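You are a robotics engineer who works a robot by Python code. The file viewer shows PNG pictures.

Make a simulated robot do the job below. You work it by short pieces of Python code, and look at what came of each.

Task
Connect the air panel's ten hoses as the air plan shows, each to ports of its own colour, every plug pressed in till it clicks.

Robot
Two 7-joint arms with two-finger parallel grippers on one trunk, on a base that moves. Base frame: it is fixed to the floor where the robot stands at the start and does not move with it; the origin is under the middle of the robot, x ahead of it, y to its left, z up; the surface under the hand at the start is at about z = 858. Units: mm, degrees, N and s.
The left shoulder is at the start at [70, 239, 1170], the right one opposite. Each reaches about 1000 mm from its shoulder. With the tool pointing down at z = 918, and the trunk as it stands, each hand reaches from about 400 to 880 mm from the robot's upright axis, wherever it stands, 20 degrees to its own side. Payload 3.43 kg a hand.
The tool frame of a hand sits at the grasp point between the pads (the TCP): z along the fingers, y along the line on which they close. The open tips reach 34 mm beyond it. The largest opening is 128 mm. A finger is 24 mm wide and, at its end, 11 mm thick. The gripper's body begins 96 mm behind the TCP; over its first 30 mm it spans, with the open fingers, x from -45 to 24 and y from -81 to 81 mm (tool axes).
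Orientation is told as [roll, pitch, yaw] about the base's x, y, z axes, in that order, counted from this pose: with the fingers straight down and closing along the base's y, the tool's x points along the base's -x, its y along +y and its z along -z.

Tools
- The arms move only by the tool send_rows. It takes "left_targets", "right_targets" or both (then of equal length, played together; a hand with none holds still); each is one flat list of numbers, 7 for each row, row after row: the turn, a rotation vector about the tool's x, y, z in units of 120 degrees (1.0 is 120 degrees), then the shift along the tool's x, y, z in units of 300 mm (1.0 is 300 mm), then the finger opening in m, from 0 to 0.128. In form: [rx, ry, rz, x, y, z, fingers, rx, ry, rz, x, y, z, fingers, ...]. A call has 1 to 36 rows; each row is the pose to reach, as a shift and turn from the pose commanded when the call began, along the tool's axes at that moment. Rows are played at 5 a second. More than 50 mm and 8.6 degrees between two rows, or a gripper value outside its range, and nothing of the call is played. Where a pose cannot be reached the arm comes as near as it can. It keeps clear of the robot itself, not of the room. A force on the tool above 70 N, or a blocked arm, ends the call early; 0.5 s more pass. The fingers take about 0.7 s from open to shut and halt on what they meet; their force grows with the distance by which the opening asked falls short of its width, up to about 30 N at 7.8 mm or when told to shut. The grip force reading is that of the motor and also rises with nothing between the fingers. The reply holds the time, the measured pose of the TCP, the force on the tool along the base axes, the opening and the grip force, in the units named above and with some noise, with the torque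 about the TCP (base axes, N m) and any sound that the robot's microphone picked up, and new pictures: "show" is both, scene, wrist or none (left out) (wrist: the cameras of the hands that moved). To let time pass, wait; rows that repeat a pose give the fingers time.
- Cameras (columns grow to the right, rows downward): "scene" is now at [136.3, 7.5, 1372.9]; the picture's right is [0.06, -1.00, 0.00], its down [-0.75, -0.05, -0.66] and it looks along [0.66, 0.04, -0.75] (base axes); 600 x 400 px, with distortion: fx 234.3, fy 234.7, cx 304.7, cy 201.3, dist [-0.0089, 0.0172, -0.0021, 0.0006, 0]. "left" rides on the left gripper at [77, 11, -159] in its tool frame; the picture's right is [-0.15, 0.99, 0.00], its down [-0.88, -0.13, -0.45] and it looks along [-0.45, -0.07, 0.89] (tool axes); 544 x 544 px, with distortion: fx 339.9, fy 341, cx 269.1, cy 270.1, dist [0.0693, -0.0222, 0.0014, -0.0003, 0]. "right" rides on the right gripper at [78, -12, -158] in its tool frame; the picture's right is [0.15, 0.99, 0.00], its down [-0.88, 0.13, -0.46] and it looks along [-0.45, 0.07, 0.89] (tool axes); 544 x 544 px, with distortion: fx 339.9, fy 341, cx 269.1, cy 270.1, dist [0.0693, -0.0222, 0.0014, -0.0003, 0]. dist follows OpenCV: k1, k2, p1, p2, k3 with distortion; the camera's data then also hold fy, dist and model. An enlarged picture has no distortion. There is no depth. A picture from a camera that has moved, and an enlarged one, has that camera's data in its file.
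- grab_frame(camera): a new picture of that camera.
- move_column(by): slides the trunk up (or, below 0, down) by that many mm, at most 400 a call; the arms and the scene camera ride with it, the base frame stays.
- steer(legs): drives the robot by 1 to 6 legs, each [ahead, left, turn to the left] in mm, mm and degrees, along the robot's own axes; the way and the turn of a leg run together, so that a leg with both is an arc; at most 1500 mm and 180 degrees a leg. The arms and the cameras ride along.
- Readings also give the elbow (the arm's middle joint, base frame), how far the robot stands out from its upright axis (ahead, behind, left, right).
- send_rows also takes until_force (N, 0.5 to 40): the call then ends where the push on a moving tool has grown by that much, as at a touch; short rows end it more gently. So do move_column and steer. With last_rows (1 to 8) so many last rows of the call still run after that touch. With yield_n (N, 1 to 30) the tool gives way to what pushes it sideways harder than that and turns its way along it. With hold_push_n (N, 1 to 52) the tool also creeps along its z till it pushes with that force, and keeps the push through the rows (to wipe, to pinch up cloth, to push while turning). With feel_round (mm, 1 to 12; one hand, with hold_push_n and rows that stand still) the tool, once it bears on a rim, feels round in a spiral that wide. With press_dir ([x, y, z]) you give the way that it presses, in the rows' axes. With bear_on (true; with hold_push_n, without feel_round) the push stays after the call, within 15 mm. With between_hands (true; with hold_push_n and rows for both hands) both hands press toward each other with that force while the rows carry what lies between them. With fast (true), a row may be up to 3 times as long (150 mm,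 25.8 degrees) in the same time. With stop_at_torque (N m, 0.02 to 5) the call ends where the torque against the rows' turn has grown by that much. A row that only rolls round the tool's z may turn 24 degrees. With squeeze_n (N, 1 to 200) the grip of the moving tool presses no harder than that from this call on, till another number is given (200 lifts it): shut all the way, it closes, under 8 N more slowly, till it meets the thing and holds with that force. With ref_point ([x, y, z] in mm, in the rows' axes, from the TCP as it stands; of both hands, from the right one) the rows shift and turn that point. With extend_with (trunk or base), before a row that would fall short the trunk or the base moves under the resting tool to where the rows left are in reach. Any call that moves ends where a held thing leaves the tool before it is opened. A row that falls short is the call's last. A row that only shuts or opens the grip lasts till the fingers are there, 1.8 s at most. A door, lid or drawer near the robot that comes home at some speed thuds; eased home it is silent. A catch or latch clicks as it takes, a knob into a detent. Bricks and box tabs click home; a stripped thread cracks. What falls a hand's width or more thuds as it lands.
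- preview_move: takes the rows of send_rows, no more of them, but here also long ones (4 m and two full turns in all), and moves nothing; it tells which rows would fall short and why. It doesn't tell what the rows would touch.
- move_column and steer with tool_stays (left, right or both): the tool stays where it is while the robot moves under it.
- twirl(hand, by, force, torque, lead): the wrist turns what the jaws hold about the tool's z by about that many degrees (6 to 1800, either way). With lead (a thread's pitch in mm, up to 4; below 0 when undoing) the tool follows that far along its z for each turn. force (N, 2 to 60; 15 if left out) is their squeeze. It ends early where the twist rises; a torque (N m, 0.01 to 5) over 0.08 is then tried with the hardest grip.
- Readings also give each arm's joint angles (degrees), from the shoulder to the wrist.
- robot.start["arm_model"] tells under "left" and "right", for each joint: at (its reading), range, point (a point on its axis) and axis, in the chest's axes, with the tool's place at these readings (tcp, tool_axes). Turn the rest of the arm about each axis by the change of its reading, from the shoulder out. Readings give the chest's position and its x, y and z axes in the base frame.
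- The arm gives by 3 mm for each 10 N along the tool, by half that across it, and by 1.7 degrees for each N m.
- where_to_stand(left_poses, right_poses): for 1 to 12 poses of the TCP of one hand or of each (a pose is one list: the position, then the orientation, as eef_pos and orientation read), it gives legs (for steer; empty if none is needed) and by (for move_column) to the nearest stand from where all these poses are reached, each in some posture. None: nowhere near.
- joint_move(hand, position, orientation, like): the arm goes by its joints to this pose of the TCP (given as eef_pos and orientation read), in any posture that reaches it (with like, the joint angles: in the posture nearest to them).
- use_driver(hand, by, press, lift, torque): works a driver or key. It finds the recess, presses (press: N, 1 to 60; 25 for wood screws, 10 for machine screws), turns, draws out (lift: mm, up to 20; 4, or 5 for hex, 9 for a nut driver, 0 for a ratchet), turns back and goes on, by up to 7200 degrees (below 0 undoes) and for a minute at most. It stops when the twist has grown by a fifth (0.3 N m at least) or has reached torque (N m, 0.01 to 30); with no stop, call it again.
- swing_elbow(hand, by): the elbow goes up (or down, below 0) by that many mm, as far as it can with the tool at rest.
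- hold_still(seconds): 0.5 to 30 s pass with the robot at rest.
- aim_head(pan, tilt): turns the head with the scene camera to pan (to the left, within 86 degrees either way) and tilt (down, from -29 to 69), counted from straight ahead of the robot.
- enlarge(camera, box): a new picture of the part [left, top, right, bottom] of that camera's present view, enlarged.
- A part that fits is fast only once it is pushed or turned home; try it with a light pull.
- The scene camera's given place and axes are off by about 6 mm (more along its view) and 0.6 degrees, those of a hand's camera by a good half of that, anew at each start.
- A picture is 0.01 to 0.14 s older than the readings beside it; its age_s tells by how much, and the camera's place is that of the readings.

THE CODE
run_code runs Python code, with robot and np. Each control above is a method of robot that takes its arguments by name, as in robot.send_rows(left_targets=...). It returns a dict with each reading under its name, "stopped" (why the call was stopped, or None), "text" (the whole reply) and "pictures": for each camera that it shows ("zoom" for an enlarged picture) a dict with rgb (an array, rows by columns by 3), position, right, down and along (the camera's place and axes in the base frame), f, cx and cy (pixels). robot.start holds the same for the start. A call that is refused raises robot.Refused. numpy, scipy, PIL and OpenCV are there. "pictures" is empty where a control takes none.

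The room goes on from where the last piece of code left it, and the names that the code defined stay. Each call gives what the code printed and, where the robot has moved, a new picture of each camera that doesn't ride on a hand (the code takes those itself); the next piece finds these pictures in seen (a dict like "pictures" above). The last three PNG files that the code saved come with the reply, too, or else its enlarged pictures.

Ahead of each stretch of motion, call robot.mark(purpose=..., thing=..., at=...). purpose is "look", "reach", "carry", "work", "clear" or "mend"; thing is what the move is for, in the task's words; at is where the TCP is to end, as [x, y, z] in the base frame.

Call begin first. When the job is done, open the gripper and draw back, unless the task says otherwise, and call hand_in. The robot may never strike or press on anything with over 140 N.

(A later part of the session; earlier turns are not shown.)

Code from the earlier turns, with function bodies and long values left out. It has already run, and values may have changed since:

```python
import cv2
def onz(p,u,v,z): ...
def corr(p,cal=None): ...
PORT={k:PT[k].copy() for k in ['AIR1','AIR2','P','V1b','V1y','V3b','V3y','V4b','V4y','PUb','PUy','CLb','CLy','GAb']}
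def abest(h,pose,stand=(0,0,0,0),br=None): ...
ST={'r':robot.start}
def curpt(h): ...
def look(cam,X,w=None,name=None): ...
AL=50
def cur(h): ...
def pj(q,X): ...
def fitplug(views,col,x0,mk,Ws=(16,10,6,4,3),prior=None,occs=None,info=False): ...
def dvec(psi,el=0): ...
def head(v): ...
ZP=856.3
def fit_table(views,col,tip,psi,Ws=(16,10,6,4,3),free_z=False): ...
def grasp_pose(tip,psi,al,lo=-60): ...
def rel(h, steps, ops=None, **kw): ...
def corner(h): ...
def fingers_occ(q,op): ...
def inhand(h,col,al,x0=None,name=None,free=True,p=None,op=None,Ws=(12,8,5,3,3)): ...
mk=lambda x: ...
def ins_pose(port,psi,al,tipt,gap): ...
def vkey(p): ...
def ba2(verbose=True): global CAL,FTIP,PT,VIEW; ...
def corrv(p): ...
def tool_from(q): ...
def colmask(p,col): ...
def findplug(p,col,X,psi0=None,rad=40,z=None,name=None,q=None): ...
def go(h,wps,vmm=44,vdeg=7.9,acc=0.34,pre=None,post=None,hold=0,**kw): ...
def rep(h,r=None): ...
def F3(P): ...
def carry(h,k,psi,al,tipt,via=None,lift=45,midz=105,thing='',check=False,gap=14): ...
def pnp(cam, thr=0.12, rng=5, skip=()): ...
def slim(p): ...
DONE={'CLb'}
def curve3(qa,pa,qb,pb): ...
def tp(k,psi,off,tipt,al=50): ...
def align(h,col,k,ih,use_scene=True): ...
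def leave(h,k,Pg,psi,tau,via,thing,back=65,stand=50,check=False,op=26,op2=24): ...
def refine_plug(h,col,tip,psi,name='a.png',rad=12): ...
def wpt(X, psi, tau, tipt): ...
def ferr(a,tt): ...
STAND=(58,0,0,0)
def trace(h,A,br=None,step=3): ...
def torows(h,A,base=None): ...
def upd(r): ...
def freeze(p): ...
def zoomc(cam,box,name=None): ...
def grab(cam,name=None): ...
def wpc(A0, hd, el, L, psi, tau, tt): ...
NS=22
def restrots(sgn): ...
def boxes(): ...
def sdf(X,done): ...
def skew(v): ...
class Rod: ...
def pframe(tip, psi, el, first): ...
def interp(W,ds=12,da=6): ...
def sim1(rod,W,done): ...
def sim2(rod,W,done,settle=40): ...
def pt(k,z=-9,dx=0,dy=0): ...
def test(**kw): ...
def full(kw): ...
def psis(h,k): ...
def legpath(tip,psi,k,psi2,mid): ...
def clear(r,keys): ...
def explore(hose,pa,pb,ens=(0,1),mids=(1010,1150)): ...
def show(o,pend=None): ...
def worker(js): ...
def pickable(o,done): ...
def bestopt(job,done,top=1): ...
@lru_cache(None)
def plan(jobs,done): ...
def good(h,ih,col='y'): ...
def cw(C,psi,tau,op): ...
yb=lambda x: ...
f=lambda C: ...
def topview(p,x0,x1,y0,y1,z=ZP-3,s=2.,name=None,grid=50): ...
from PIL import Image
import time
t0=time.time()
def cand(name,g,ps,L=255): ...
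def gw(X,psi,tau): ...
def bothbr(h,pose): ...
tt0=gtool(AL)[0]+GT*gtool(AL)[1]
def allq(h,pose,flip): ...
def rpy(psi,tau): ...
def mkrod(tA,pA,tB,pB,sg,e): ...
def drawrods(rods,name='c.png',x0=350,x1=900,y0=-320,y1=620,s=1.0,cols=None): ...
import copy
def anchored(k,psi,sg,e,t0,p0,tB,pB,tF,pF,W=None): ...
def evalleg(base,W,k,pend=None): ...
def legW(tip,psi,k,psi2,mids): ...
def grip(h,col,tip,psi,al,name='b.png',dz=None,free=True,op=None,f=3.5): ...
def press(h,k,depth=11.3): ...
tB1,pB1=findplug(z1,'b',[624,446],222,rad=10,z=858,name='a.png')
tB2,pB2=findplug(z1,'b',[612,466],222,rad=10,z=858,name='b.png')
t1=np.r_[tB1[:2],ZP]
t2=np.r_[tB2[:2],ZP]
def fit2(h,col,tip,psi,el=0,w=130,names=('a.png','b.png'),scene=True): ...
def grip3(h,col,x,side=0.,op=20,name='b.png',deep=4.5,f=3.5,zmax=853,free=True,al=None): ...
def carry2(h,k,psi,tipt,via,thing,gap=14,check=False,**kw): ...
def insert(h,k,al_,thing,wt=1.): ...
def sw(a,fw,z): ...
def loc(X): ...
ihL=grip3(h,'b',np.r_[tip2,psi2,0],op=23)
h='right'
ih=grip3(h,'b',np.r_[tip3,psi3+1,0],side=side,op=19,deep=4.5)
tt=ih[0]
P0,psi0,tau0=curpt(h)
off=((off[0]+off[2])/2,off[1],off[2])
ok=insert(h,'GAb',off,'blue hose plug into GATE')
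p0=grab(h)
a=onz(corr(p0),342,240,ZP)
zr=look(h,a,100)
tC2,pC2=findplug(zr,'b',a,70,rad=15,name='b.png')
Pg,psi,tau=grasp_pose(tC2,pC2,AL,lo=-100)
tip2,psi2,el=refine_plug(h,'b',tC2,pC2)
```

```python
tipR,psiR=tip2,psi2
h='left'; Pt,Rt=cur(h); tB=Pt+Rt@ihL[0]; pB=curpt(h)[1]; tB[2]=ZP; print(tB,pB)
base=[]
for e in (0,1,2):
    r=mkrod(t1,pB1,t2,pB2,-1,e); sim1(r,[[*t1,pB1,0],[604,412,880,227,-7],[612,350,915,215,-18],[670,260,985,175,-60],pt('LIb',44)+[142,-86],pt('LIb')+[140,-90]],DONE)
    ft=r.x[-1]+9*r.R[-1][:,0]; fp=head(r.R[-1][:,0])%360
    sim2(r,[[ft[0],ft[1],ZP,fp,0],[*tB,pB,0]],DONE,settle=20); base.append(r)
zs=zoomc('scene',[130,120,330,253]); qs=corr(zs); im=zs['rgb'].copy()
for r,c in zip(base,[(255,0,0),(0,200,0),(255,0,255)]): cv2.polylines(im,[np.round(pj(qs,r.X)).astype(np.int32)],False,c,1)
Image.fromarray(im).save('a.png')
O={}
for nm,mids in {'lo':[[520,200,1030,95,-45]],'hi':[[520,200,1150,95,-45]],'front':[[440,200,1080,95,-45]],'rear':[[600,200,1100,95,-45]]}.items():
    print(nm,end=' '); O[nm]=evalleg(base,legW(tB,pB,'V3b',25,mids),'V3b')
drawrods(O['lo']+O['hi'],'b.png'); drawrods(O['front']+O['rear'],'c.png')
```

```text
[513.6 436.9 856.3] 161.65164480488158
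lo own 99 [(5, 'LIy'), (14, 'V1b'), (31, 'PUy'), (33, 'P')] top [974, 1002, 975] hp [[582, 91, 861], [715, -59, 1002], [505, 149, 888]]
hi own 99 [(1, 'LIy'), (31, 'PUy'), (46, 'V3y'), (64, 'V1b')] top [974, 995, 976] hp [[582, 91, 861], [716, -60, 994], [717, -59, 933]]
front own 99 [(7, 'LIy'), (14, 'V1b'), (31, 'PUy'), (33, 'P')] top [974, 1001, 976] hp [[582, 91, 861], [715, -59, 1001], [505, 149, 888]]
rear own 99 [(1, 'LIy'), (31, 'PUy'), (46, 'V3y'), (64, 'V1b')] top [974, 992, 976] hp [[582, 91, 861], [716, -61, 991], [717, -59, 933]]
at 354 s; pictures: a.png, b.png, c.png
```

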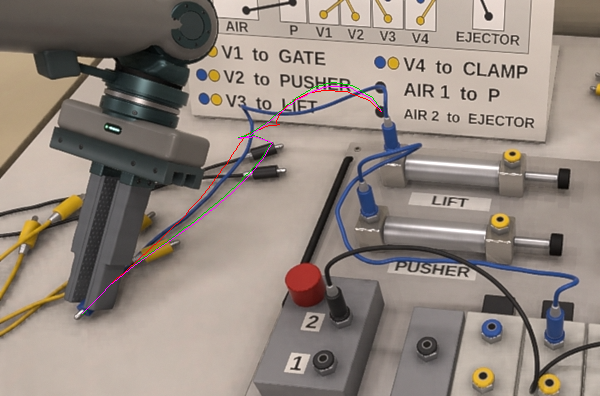

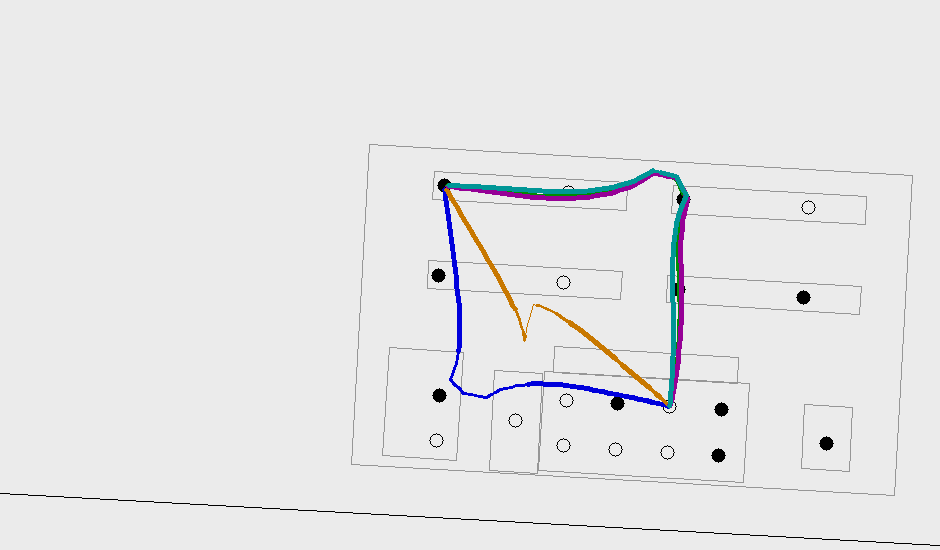

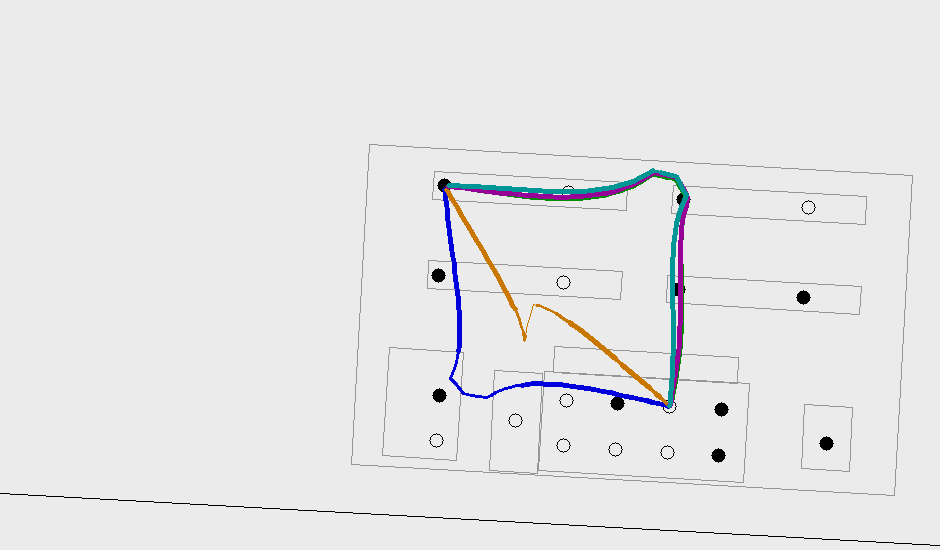

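```python
ih=ihL; tt=ih[0]
ok=carry2(h,'V3b',25,tt,[wpt(tB+[0,-8,40],161,46,tt),wpt([515,370,1000],145,30,tt),wpt([520,190,1190],90,0,tt),wpt([497,-15,1060],38,-30,tt)],'blue hose plug to V3')
if ok: off=align(h,'b','V3b',ih)
zoomc('scene',[100,130,400,329],'c.png');
```

```text
26 rows: every row is in reach
left t 360.4 pos [518.1 -40.6 957.8] psi 25.1 tau -39.6 F [-0.5, 0.1, -0.9] open 12.9 grip 29.9 q [ 85  19 -89  96 124 -82 -80]
   ['heard: thud']
   err [ 2.5 -0.8 -0.7]
  pnp left 2 ['V1b', 'V1y'] [-0.43  0.15  0.01  0.   -0.02  0.  ] worst 0.4
  pnp scene 7  [ 0.04  0.01  0.05 -0.    0.   -0.  ] worst 0.7
  fit n [[23, 12, 7], [0, 47, 1]] inl 0.89
  offset: model [ 3.44  0.21 13.83] [3.01 1.74]  fit [ 3.87  0.73 13.61] [5.59 3.57] along view 0.38
at 360 s; pictures: scene, a.png, b.png, c.png
```

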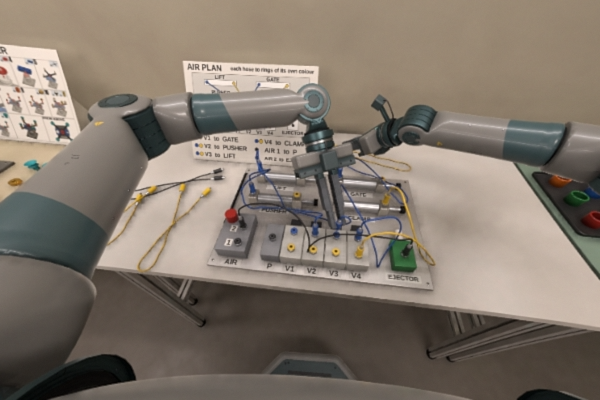

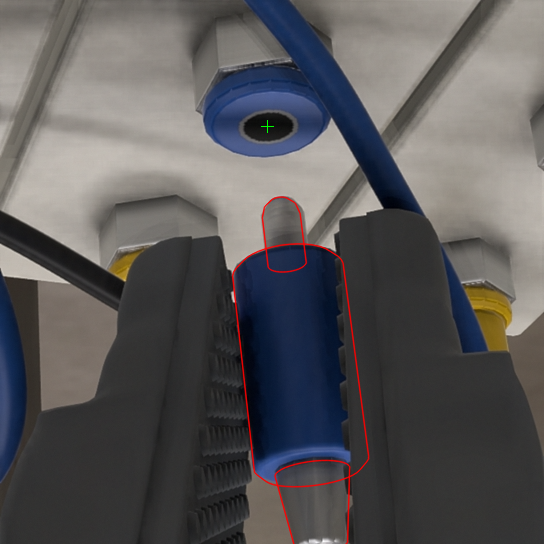

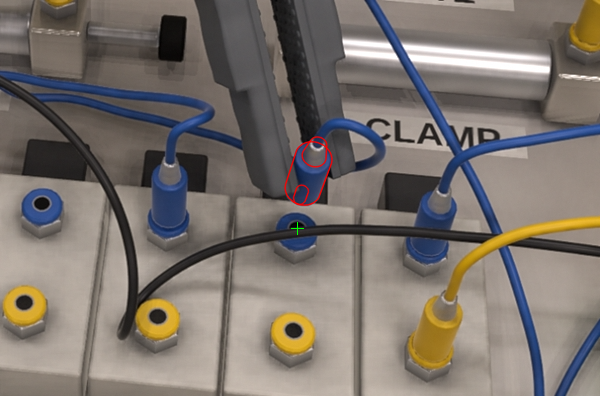

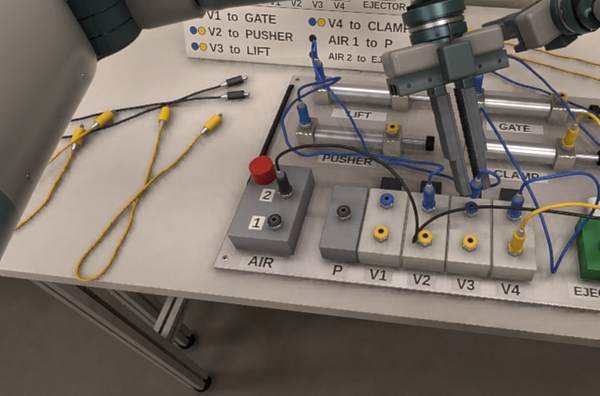

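```python
ok=insert(h,'V3b',off,'blue hose plug into V3',wt=0.85); print(ok,DONE)
zoomc('scene',[200,150,400,283],'a.png');
```

```text
left t 362.4 pos [517.6 -39.  941.4] psi 25.0 tau -45.1 F [2.8, -0.5, -1.1] open 12.9 grip 29.8 q [ 81  19 -88  93 126 -83 -84]
   ["stopped in row 7 (left hand): the force on the tool changed by as much as was asked; the commanded pose now lies on the row's line, as far along as the tool got"]
   depth 0.3
NOT IN
False {'AIR2', 'EJ', 'PUb', 'CLy', 'GAb', 'V4y', 'LIb', 'CLb', 'V4b', 'V2b'}
at 362 s; pictures: scene, c.png, a.png
```

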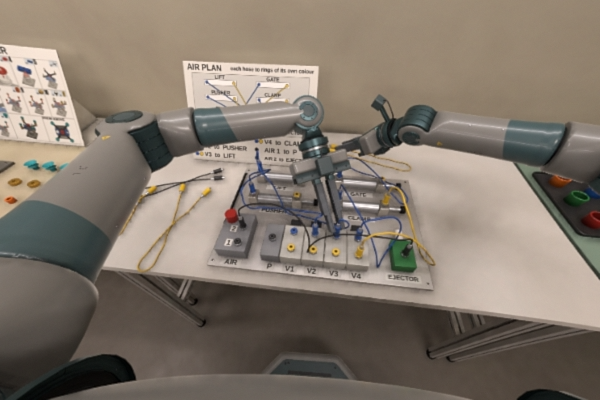

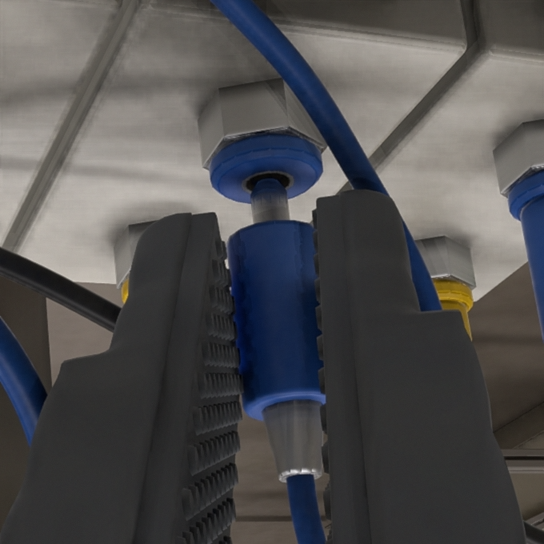

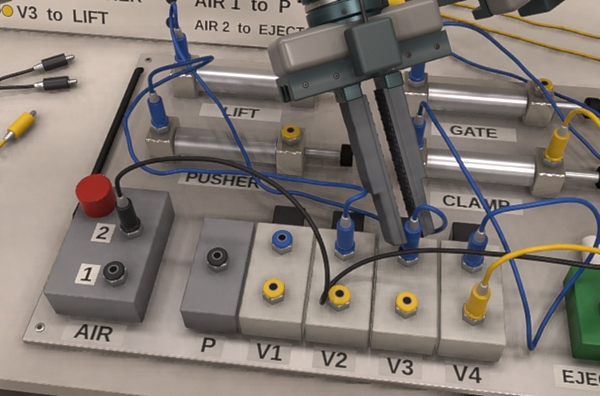

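```python
ih=inhand(h,'b',AL,x0=ih[2],name='c.png'); off=align(h,'b','V3b',ih)
```

```text
fit n [[25, 11, 4]] inl 0.61
  in hand: along 0.91 side -0.23 up 1.61 yaw -0.10 pitch 9.46 tip [10.48 -0.23 48.96]
  pnp left 2 ['V1b', 'V1y'] [-0.51  0.26 -0.02  0.   -0.02  0.  ] worst 0.5
  pnp scene 7  [ 0.01  0.02  0.15 -0.01  0.    0.  ] worst 0.7
  fit n [[24, 10, 0], [0, 43, 2]] inl 0.88
  offset: model [ 0.09 -0.08 -0.74] [4.21 1.18]  fit [ 1.13  0.13 -0.13] [ 3.49 -0.11] along view 1.20
at 362 s; pictures: c.png, a.png, b.png
```

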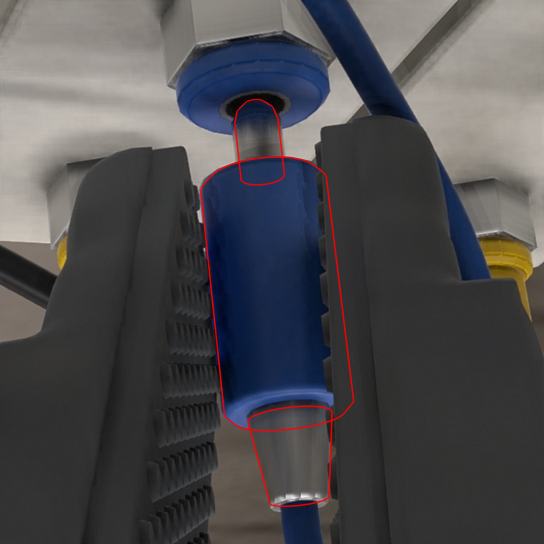

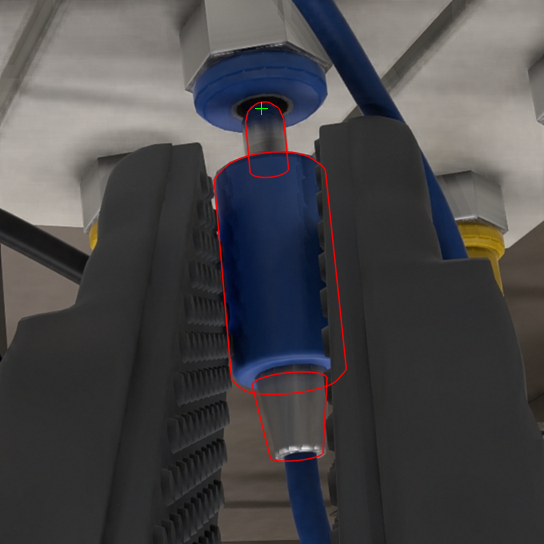

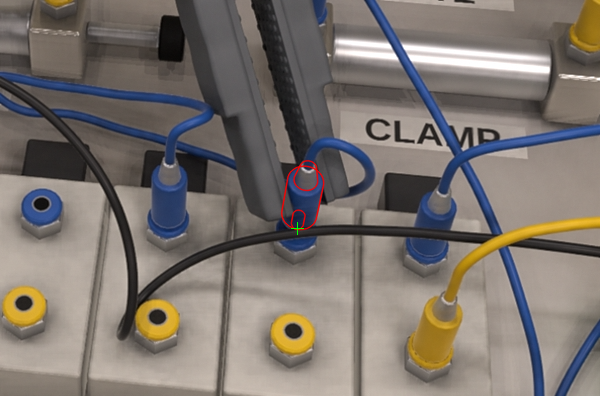

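```python
robot.mark(purpose='work',thing='blue hose plug into V3',at=F3(cur(h)[0]-[0,0,9]))
z0=cur(h)[0][2]
r=rel(h,[[.7,0,-.3],[.7,0,-1.5],[.6,0,-3],[.5,0,-4.5],[.5,0,-6]],until_force=10); print(z0-cur(h)[0][2])
look(h,PORT['V3b']+[0,0,14],130,'c.png');
```

```text
left t 363.7 pos [517.4 -38.3 938.8] psi 25.0 tau -45.7 F [0.4, -1.2, 4.6] open 12.8 grip 30.0 q [ 81  19 -88  93 126 -83 -85]
2.5238464427899316
at 364 s; pictures: scene, c.png
```

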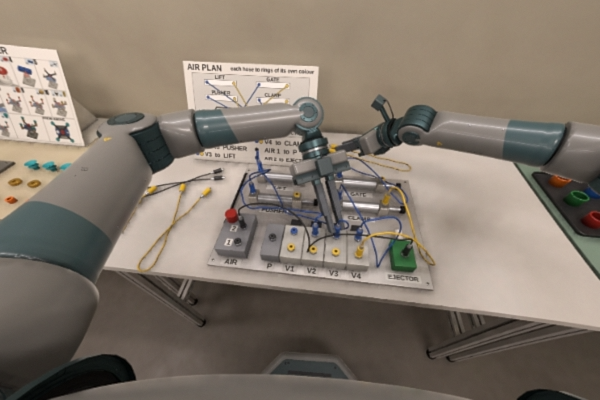

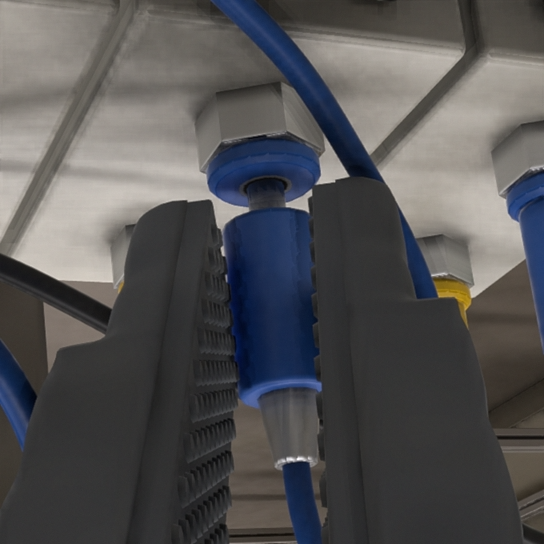

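```python
ok=press(h,'V3b'); print(ok,DONE)
look('scene',PORT['V3b']+[0,0,10],40,'b.png');
```

```text
left t 365.3 pos [518.1 -38.4 932.8] psi 25.0 tau -46.1 F [0.5, -0.5, 15.7] open 12.8 grip 30.5 q [ 80  19 -88  92 126 -83 -86]
   ['heard: snap']
left t 366.2 pos [518.4 -38.9 931.6] psi 25.1 tau -45.6 F [0.0, -1.3, 1.5] open 12.8 grip 30.0 q [ 80  19 -88  92 126 -83 -85]
left t 366.9 pos [516.9 -38.5 932.7] psi 25.0 tau -45.3 F [-0.2, -1.0, -2.4] open 12.8 grip 30.1 q [ 80  19 -88  93 125 -83 -85]
True {'V3b', 'AIR2', 'EJ', 'PUb', 'CLy', 'GAb', 'V4y', 'LIb', 'CLb', 'V4b', 'V2b'}
at 367 s; pictures: scene, c.png, b.png
```

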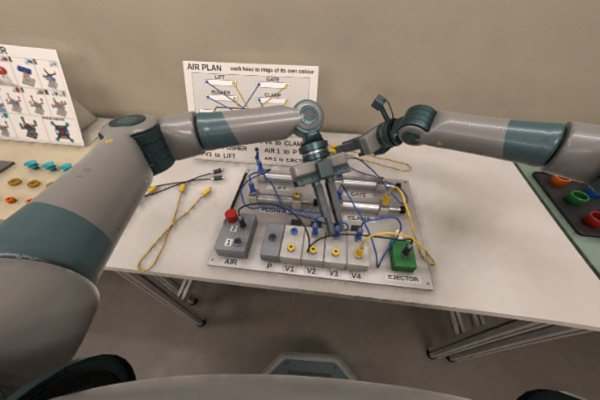

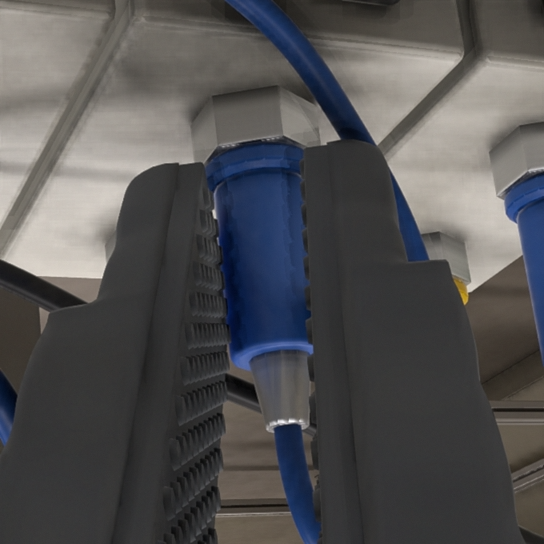

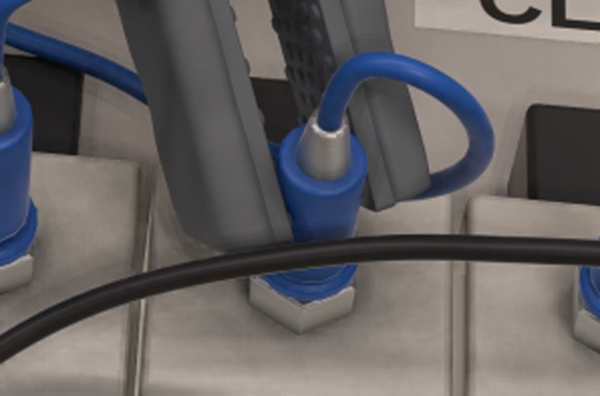

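```python
z=zoomc('scene',[100,150,250,283]); im=topview(z,350,800,230,620,s=2,name='a.png')
zs=look('scene',[640,370,ZP],56,'b.png'); look('scene',[490,420,852],70,'c.png')
qs=corr(zs)
```

```text
at 367 s; pictures: a.png, b.png, c.png
```

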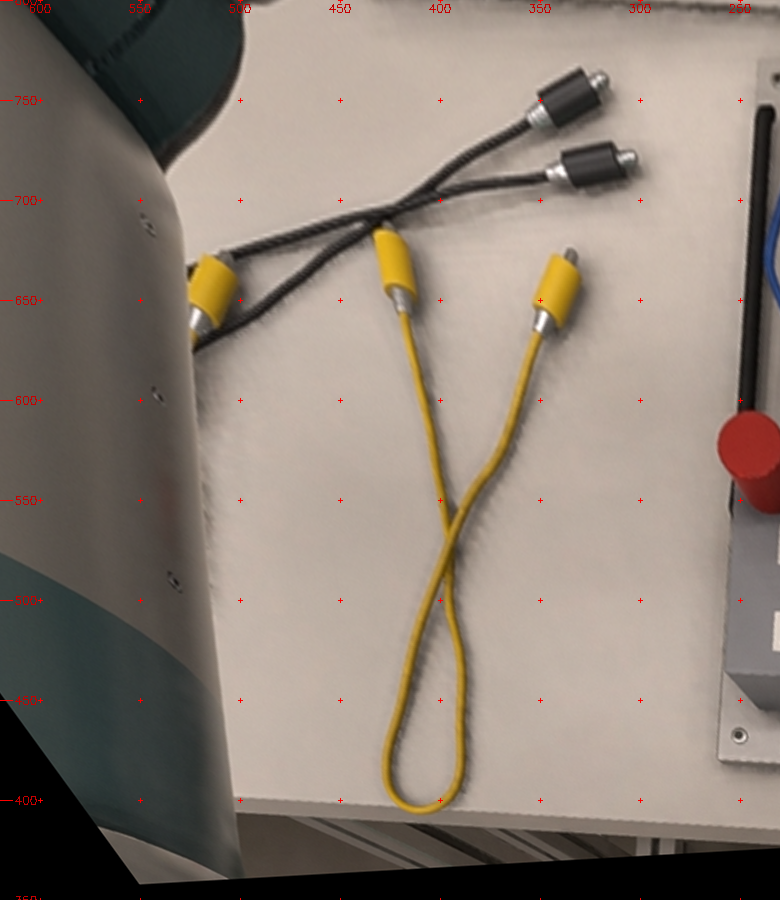

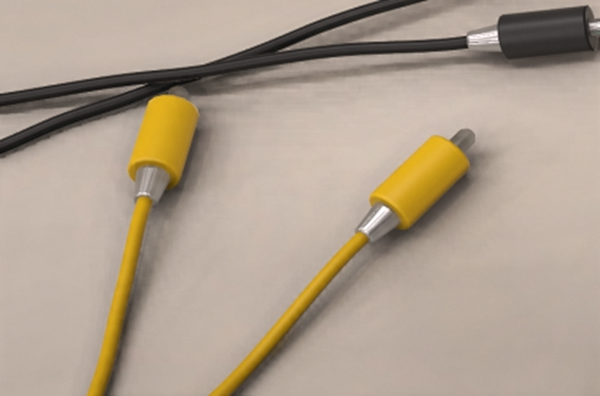

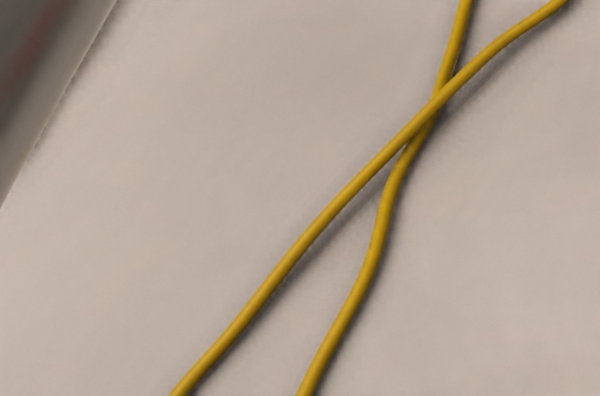

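```python
tY1,pY1=findplug(zs,'y',[651,341],-20,rad=15); tY2,pY2=findplug(zs,'y',[664,423],12,rad=15)
for k in ('PUy','LIy','V2y','V3y'):
    print(k,[(ps,(bothbr('left',ins_pose(PORT[k],ps,AL,tt0,0))[0] or [None])[0]) for ps in (-40,-20,0,20,45,70,100,140,180,210,240)])
t0=time.time(); L1={}
R0s={('Y1',e):mkrod(tY1,pY1,tY2,pY2,1,e) for e in (0,2)}; R0s.update({('Y2',e):mkrod(tY2,pY2,tY1,pY1,-1,e) for e in (0,2)})
for nm,(t,p) in {'Y1':(tY1,pY1),'Y2':(tY2,pY2)}.items():
    for k,pss in (('PUy',(0,70,140)),('LIy',(70,140)),('V2y',(0,45,90)),('V3y',(0,45,90))):
        for ps in pss:
            rs=[]
            for e in (0,2):
                r=copy.deepcopy(R0s[nm,e]); sim1(r,legpath(t,p,k,ps,1090)+[pt(k)+[ps,-90]],DONE|{k}); rs.append(r)
            L1[nm,k,ps]=rs
            print(nm,k,ps,[(np.round(r.x[-1]+9*r.R[-1][:,0]).astype(int).tolist(),round(head(r.R[-1][:,0])),np.round(r.x[NS//2]).astype(int).tolist()) for r in rs])
print(time.time()-t0)
```

```text
fit n [[21, 71, 14]] inl 1.00
  plug tip [672.2 330.7 856.3] psi -22.7 score 359
  fit n [[13, 70, 9]] inl 0.99
  plug tip [685.2 423.3 856.3] psi 10.1 score 364
PUy [(-40, 7), (-20, 14), (0, 17), (20, 24), (45, 34), (70, 45), (100, 27), (140, 9), (180, 9), (210, 22), (240, 12)]
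Traceback (most recent call last):
  File "code181", line 3, in <module>
    print(k,[(ps,(bothbr('left',ins_pose(PORT[k],ps,AL,tt0,0))[0] or [None])[0]) for ps in (-40,-20,0,20,45,70,100,140,180,210,240)])
                  ~~~~~~^^^^^^^^^^^^^^^^^^^^^^^^^^^^^^^^^^^^^^
  File "code130", line 2, in bothbr
    Q,el=aik(h,pose[0],Rpt(pose[1],pose[2]),STAND); rg=np.array(AM[h]['range']); M=np.minimum(Q-rg[:,0],rg[:,1]-Q).min(1); out=[]
    ^^^^
TypeError: cannot unpack non-iterable NoneType object
at 367 s; pictures: none, as the robot has not moved
```

```python
def marg(h,pose):
    return round(abest(h,pose,STAND,br=np.sign(ST['r'][h+'_joint angles'][5]))[0])
for k in ('PUy','LIy','V1y','V2y','V3y','P','AIR1'):
    print(k,[(ps,marg('left',ins_pose(PORT[k],ps,AL,tt0,0))) for ps in (-40,-20,0,20,45,70,100,140,180,210,240)])
print('pick',marg('left',grasp_pose(tY1,pY1,AL)),marg('left',grasp_pose(tY2,pY2,AL)))
t0=time.time(); L1={}
R0s={('Y1',e):mkrod(tY1,pY1,tY2,pY2,1,e) for e in (0,2)}; R0s.update({('Y2',e):mkrod(tY2,pY2,tY1,pY1,-1,e) for e in (0,2)})
for nm,(t,p) in {'Y1':(tY1,pY1),'Y2':(tY2,pY2)}.items():
    for k,pss in (('PUy',(0,70,140)),('LIy',(70,140)),('V2y',(0,45,90)),('V3y',(0,45,90))):
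        for ps in pss:
            rs=[]
            for e in (0,2):
                r=copy.deepcopy(R0s[nm,e]); sim1(r,legpath(t,p,k,ps,1090)+[pt(k)+[ps,-90]],DONE|{k}); rs.append(r)
            L1[nm,k,ps]=rs
            print(nm,k,ps,[(np.round(r.x[-1]+9*r.R[-1][:,0]).astype(int).tolist(),round(head(r.R[-1][:,0])),np.round(r.x[NS//2]).astype(int).tolist()) for r in rs])
print(time.time()-t0)
```

```text
PUy [(-40, 7), (-20, 14), (0, 17), (20, 24), (45, 34), (70, 45), (100, 27), (140, 9), (180, 9), (210, 22), (240, 11)]
LIy [(-40, -50), (-20, -50), (0, -50), (20, 8), (45, 26), (70, 42), (100, 45), (140, 25), (180, 24), (210, 29), (240, 20)]
V1y [(-40, 26), (-20, 27), (0, 30), (20, 34), (45, 26), (70, 14), (100, -2), (140, -18), (180, -12), (210, -4), (240, -6)]
V2y [(-40, 21), (-20, 26), (0, 30), (20, 36), (45, 27), (70, 14), (100, -2), (140, -14), (180, -5), (210, -50), (240, -50)]
V3y [(-40, -50), (-20, 23), (0, 30), (20, 37), (45, 30), (70, 16), (100, 0), (140, -9), (180, -50), (210, -50), (240, -50)]
P [(-40, 23), (-20, 25), (0, 28), (20, 33), (45, 30), (70, 18), (100, 3), (140, -15), (180, -15), (210, -2), (240, -2)]
AIR1 [(-40, 22), (-20, 25), (0, 28), (20, 32), (45, 27), (70, 17), (100, 3), (140, -17), (180, -24), (210, -13), (240, 1)]
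pick 17 14
Y1 PUy 0 [([671, 393, 851], 57, [480, 233, 928]), ([678, 410, 854], 59, [484, 237, 920])]
Y1 PUy 70 [([658, 352, 852], 71, [527, 89, 850]), ([662, 381, 854], 71, [518, 139, 847])]
Y1 PUy 140 [([652, 344, 852], 75, [601, 52, 847]), ([658, 365, 854], 73, [588, 74, 848])]
Y1 LIy 70 [([661, 346, 845], 95, [553, 121, 850]), ([676, 377, 855], 77, [538, 138, 860])]
Y1 LIy 140 [([664, 343, 852], 99, [698, 47, 847]), ([665, 366, 854], 94, [683, 68, 848])]
Y1 V2y 0 [([587, 313, 837], 34, [367, 162, 838]), ([620, 350, 850], 48, [387, 214, 911])]
Y1 V2y 45 [([601, 322, 852], 32, [352, 162, 839]), ([606, 329, 848], 53, [399, 174, 872])]
Y1 V2y 90 [([574, 308, 840], 56, [419, 72, 893]), ([599, 330, 848], 52, [417, 116, 855])]
Y1 V3y 0 [([580, 304, 833], 47, [389, 122, 850]), ([602, 323, 848], 49, [384, 161, 903])]
Y1 V3y 45 [([585, 297, 835], 39, [560, 85, 864]), ([597, 315, 848], 51, [379, 160, 905])]
Y1 V3y 90 [([552, 280, 850], 61, [393, 33, 851]), ([579, 306, 848], 55, [374, 142, 878])]
Y2 PUy 0 [([721, 345, 851], 38, [466, 219, 913]), ([709, 341, 851], 36, [453, 202, 904])]
Y2 PUy 70 [([711, 344, 852], 55, [532, 112, 846]), ([708, 346, 855], 57, [542, 98, 851])]
Y2 PUy 140 [([702, 345, 852], 78, [688, 51, 842]), ([693, 340, 855], 59, [579, 65, 844])]
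Y2 LIy 70 [([722, 348, 852], 72, [548, 138, 856]), ([717, 342, 850], 71, [559, 112, 850])]
Y2 LIy 140 [([707, 317, 845], 85, [804, 82, 847]), ([712, 346, 850], 85, [735, 68, 857])]
Y2 V2y 0 [([652, 320, 845], 34, [389, 212, 902]), ([666, 327, 850], 34, [400, 219, 900])]
Y2 V2y 45 [([628, 308, 843], 38, [402, 172, 875]), ([649, 313, 848], 36, [388, 203, 890])]
Y2 V2y 90 [([610, 304, 839], 41, [405, 157, 851]), ([639, 315, 849], 38, [405, 164, 873])]
Y2 V3y 0 [([628, 305, 843], 36, [393, 149, 886]), ([649, 314, 849], 35, [395, 172, 896])]
Y2 V3y 45 [([606, 298, 841], 39, [378, 145, 884]), ([635, 308, 848], 36, [391, 159, 891])]
Y2 V3y 90 [([590, 301, 853], 47, [371, 130, 862]), ([616, 303, 848], 40, [379, 150, 883])]
45.319045305252075
at 367 s; pictures: none, as the robot has not moved
```

```python
Pg,psi,tau=grasp_pose(tY1,pY1,AL,lo=-100)
wp=leave(h,'V3b',Pg,psi,tau,[(np.array([585,130,1085.]),10,-5),(Pg+[-12,-35,125],-18,38)],'yellow hose plug for PUSHER',stand=45)
tipL,psiL,el=refine_plug(h,'y',tY1,pY1)
zoomc('scene',[200,130,450,296],'b.png'); zoomc('scene',[250,190,350,257],'c.png');
```

```text
18 rows: every row is in reach
left t 372.5 pos [633.8 347.  927.7] psi -22.6 tau 49.8 F [0.2, -0.2, -0.1] open 24.5 grip 0.0 q [  74   79  -90  130   42  -40 -131]
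   err [ 1.5 -0.3  1.3]
  fit n [[22, 73, 15]] inl 1.00
  plug tip [673.6 330.7 856.3] psi -22.7 score 366
  refined [673.9 330.7 -22.7] z 855.5 free fit z 855.1 el 0.2
at 372 s; pictures: scene, a.png, b.png, c.png
```

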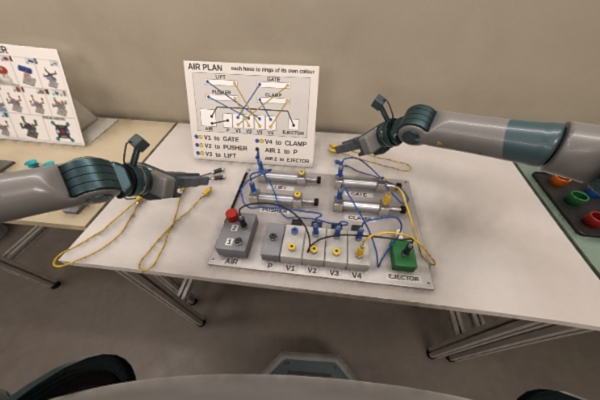

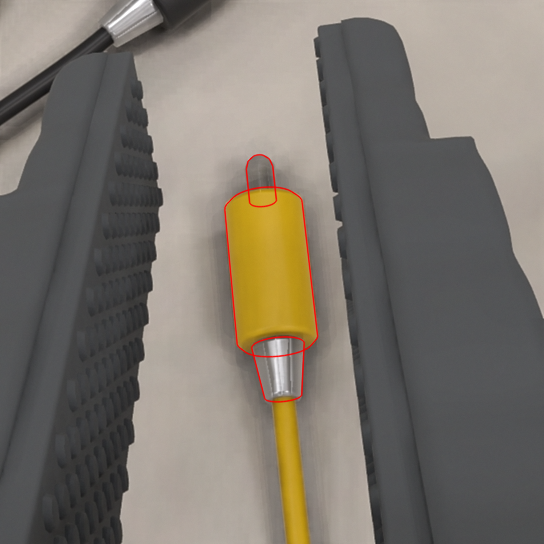

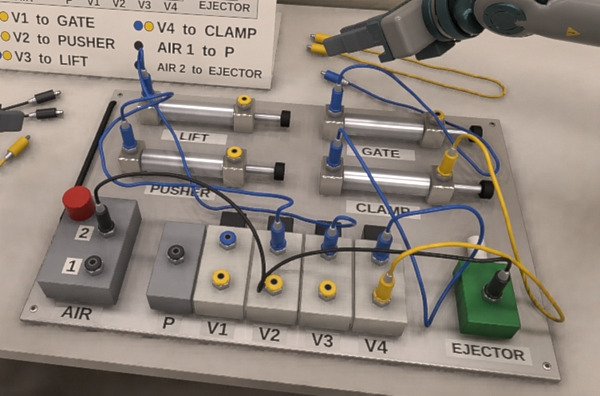

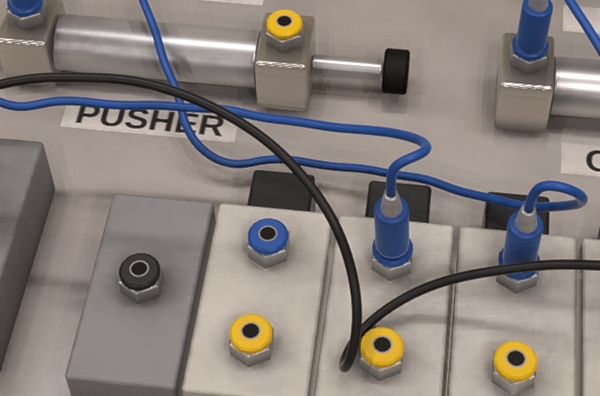

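```python
print(ST['r']['left_elbow'],ST['r']['right_elbow'],ST['r']['chest position'])
h='right'; tipR,psiR,el=refine_plug(h,'b',tipR,psiR)
base=[]
for e in (0,1,2):
    r=mkrod(np.r_[757,-95,ZP],83,np.r_[791.5,-71.5,ZP],93,1,e); sim1(r,[[757,-95,ZP,83,0],[773,-95,ZP,78,0],[773,-95,900,78,-4],[742,-88,960,105,-45],pt('GAb',44)+[133,-86],pt('GAb')+[135,-90]],DONE)
    ft=r.x[-1]+9*r.R[-1][:,0]; fp=head(r.R[-1][:,0])
    sim2(r,[[ft[0],ft[1],ZP,fp,0],[*tipR,psiR,0]],DONE,settle=20); base.append(r)
zs=zoomc('scene',[300,130,450,230]); qs=corr(zs); im=zs['rgb'].copy()
for r,c in zip(base,[(255,0,0),(0,200,0),(255,0,255)]): cv2.polylines(im,[np.round(pj(qs,r.X)).astype(np.int32)],False,c,1)
Image.fromarray(im).save('a.png')
O={}
for nm,mids in {'lo':[[660,0,1020,25,-45]],'hi':[[660,0,1150,25,-45]],'left':[[700,110,1100,30,-35],[540,110,1050,0,-75]]}.items():
    for ps in (-45,-10,15):
        print(nm,ps,end=' '); O[nm,ps]=evalleg(base,legW(tipR,psiR,'V1b',ps,mids),'V1b')
drawrods(O['lo',-10]+O['hi',-10],'b.png'); drawrods(O['left',-10]+O['left',15],'c.png')
print([(ps,marg('right',ins_pose(PORT['V1b'],ps,AL,tt0,0))) for ps in (-80,-45,-10,15,40,70)])
```

```text
[231.0, 655.3, 1148.5] [470.8, -489.7, 1139.5] [60.4, 1.3, 1178.6]
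  fit n [[21, 72, 16]] inl 0.95
  plug tip [821.2 -52.2 856.3] psi 59.6 score 366
  refined [821.6 -51.7  59.7] z 854.9 free fit z 852.6 el 1.1
lo -45 own 99 [(42, 'V2y'), (45, 'V1y'), (51, 'V3y'), (55, 'P')] top [1008, 998, 978] hp [[513, -160, 999], [512, -156, 991], [508, -157, 927]]
lo -10 own 99 [(45, 'V2y'), (46, 'V1y'), (52, 'V3y'), (55, 'P')] top [989, 1000, 977] hp [[515, -161, 986], [514, -158, 993], [506, -155, 918]]
lo 15 own 99 [(46, 'V1y'), (47, 'V2y'), (53, 'V3y'), (55, 'P')] top [980, 1001, 977] hp [[514, -161, 974], [514, -159, 994], [506, -154, 915]]
hi -45 own 31 [(6, 'P'), (6, 'V1y'), (8, 'V3y'), (15, 'PUy')] top [972, 969, 970] hp [[664, 102, 865], [479, -93, 899], [481, -5, 889]]
hi -10 own 66 [(5, 'V2y'), (13, 'V1y'), (19, 'V3y'), (40, 'P')] top [974, 987, 993] hp [[475, -43, 889], [499, -153, 951], [484, -108, 897]]
hi 15 own 99 [(40, 'V2y'), (45, 'V1y'), (45, 'V3y'), (55, 'P')] top [980, 990, 979] hp [[514, -161, 974], [504, -159, 967], [501, -147, 909]]
left -45 own 99 [(38, 'V2y'), (44, 'V1y'), (51, 'V3y'), (55, 'P')] top [1008, 1003, 979] hp [[513, -160, 999], [512, -155, 996], [507, -156, 925]]
left -10 own 99 [(42, 'V2y'), (45, 'V1y'), (52, 'V3y'), (55, 'P')] top [989, 1006, 977] hp [[515, -161, 986], [513, -158, 998], [507, -154, 918]]
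left 15 own 99 [(46, 'V1y'), (46, 'V2y'), (53, 'V3y'), (55, 'P')] top [980, 1013, 977] hp [[514, -161, 974], [515, -158, 1006], [506, -153, 913]]
[(-80, 17), (-45, 40), (-10, 33), (15, 21), (40, -50), (70, -50)]
at 372 s; pictures: a.png, b.png, c.png
```

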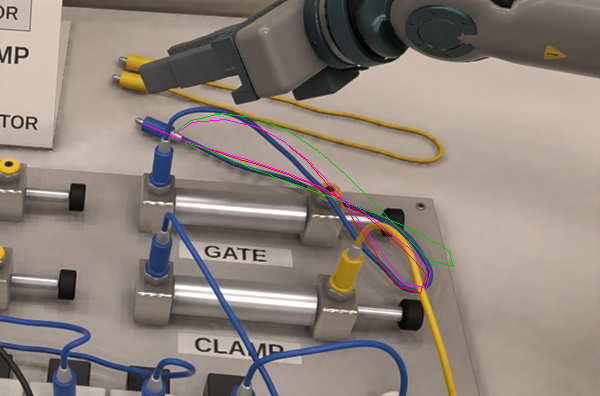

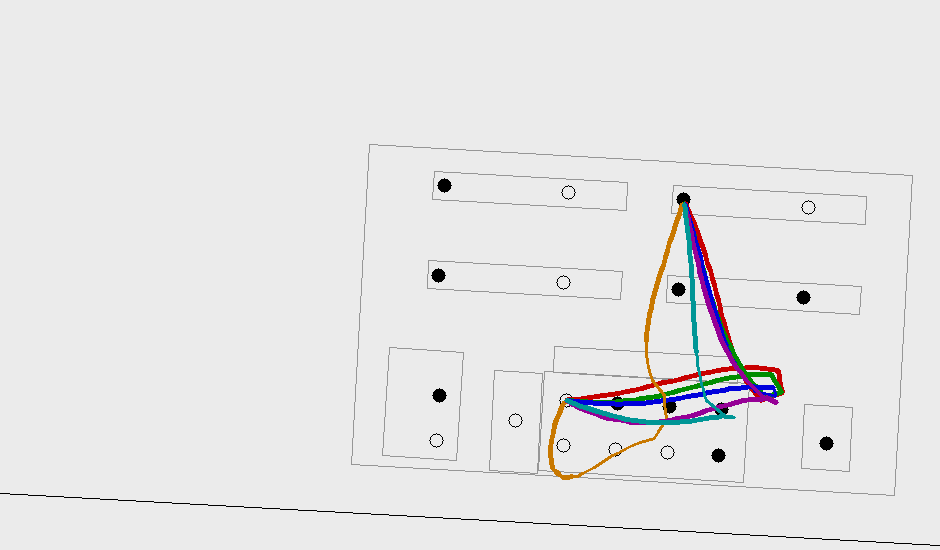

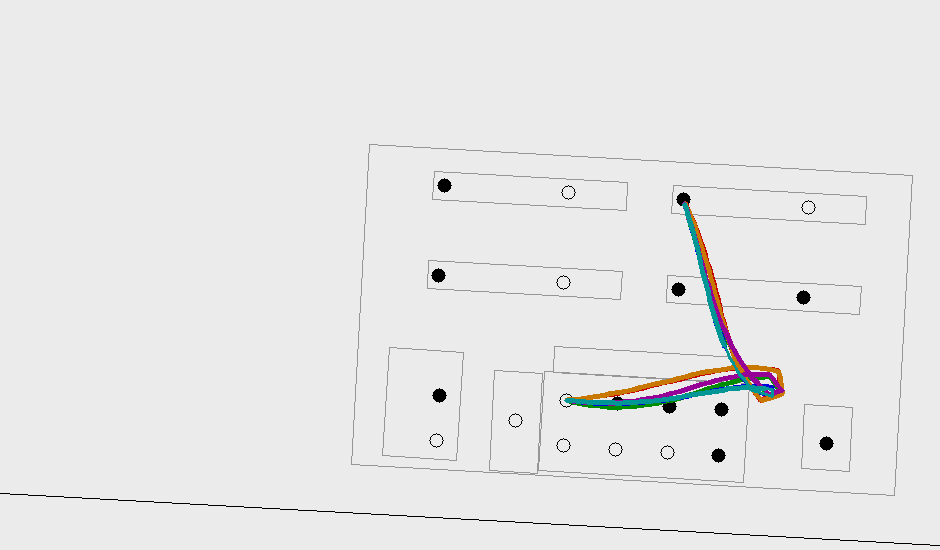

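```python
ih=grip3(h,'b',np.r_[tipR,psiR,0],op=22,deep=5)
ok=ih is not None and good(h,ih,'b'); print(ok)
if ok:
    tt=ih[0]; P0,psi0,tau0=curpt(h)
    ok=carry2(h,'V1b',5,tt,[(P0+[0,0,45],psi0,tau0-4),wpt([770,-25,985],45,22,tt),wpt([640,15,1025],22,-10,tt),wpt([512,52,990],8,-32,tt)],'blue hose plug to V1')
    if ok: off=align(h,'b','V1b',ih)
    zoomc('scene',[200,130,450,296],'c.png')
```

```text
right t 375.7 pos [798.7 -91.  879.1] psi 59.5 tau 50.0 F [-0.5, 0.0, -0.2] open 22.7 grip 0.1 q [ 80  39 -96  89 -86  28 -16]
   ["stopped in row 6 (right hand): the force on the tool changed by as much as was asked; the commanded pose now lies on the row's line, as far along as the tool got"]
   err [-0.7 -1.4  4.2]
corner [808.1 -75.3 848.1]
right t 376.2 pos [798.8 -91.1 879.4] psi 59.5 tau 49.9 F [-0.1, -0.3, 0.5] open 12.2 grip 29.5 q [ 80  39 -96  89 -86  28 -16]
  fit n [[19, 10, 16]] inl 1.00
  in hand: along 1.70 side -0.05 up 0.53 yaw 0.04 pitch 1.30 tip [10.17 -0.05 50.26]
True
17 rows: every row is in reach
right t 380.1 pos [522.9  57.3 963.1] psi 5.1 tau -40.0 F [-0.5, 0.4, -0.5] open 12.2 grip 30.5 q [  98    4 -108   81  -42   90   64]
   err [-1.5  1.2  3.2]
  pnp right 3 ['AIR1', 'P', 'V1b'] [-0.22 -0.15 -0.69  0.01 -0.03  0.03] worst 0.7
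  pnp scene 7  [-0.02  0.06  0.12  0.   -0.   -0.  ] worst 0.4
  fit n [[17, 10, 7], [0, 50, 3]] inl 0.92
  offset: model [ 0.16  1.9  17.93] [1.3  0.28]  fit [ 0.02  1.83 17.72] [1.61 0.38] along view -0.24
at 380 s; pictures: scene, a.png, b.png, c.png
```

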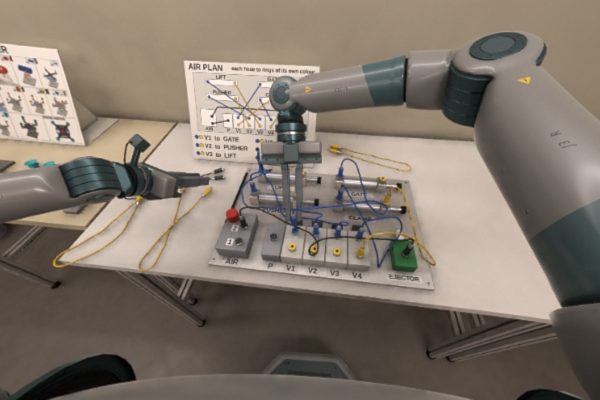

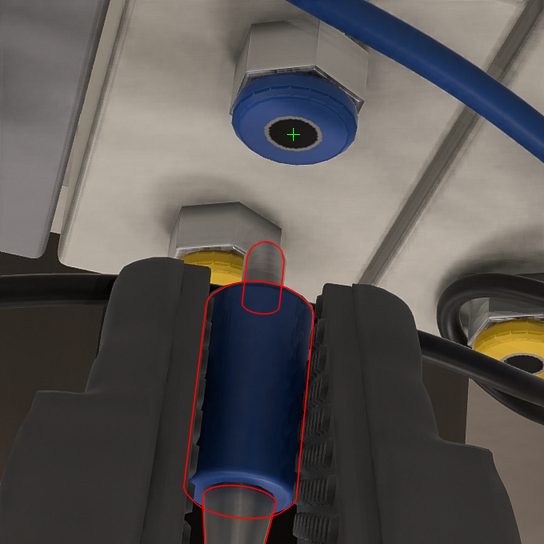

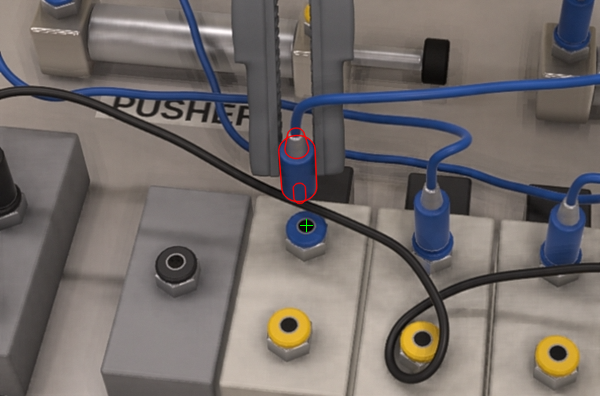

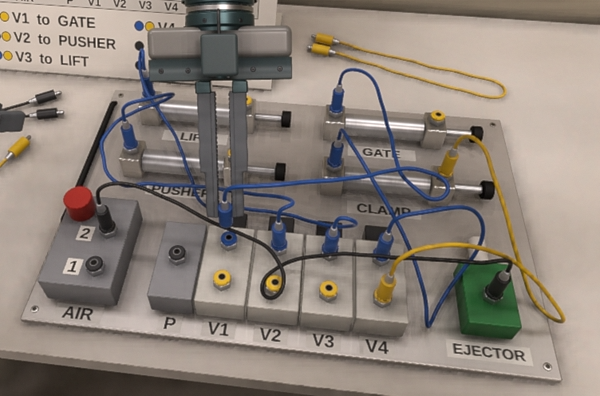

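```python
zh=look(h,PORT['V1b']+[0,0,22],170,'a.png'); zs=look('scene',PORT['V1b']+[-10,-10,18],60,'b.png'); qh,qs=corrv(zh),corrv(zs)
```

```text
at 380 s; pictures: a.png, b.png
```

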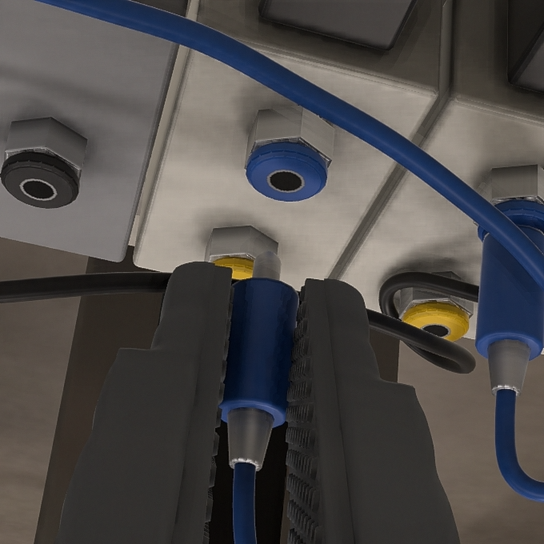

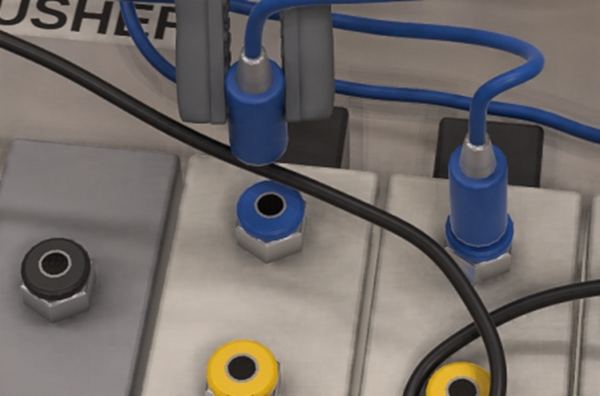

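```python
robot.mark(purpose='mend',thing='blue hose plug, off the black hose at V1',at=F3(cur(h)[0]+[10,0,28]))
r=rel(h,[[1,0,5],[4,0,14],[8,0,23],[10,0,28]])
zh=look(h,PORT['V1b']+[0,0,40],200,'a.png'); zs=look('scene',PORT['V1b']+[-10,-10,25],75,'b.png'); qh,qs=corrv(zh),corrv(zs)
Pt,Rt=cur(h); print(Pt+Rt@ih[0])
```

```text
right t 381.7 pos [535.4  58.  988.2] psi 5.1 tau -40.0 F [0.3, -0.3, -0.2] open 12.2 grip 29.4 q [ 100    4 -107   79  -40   93   64]
[511.   55.9 943.2]
at 382 s; pictures: scene, a.png, b.png
```

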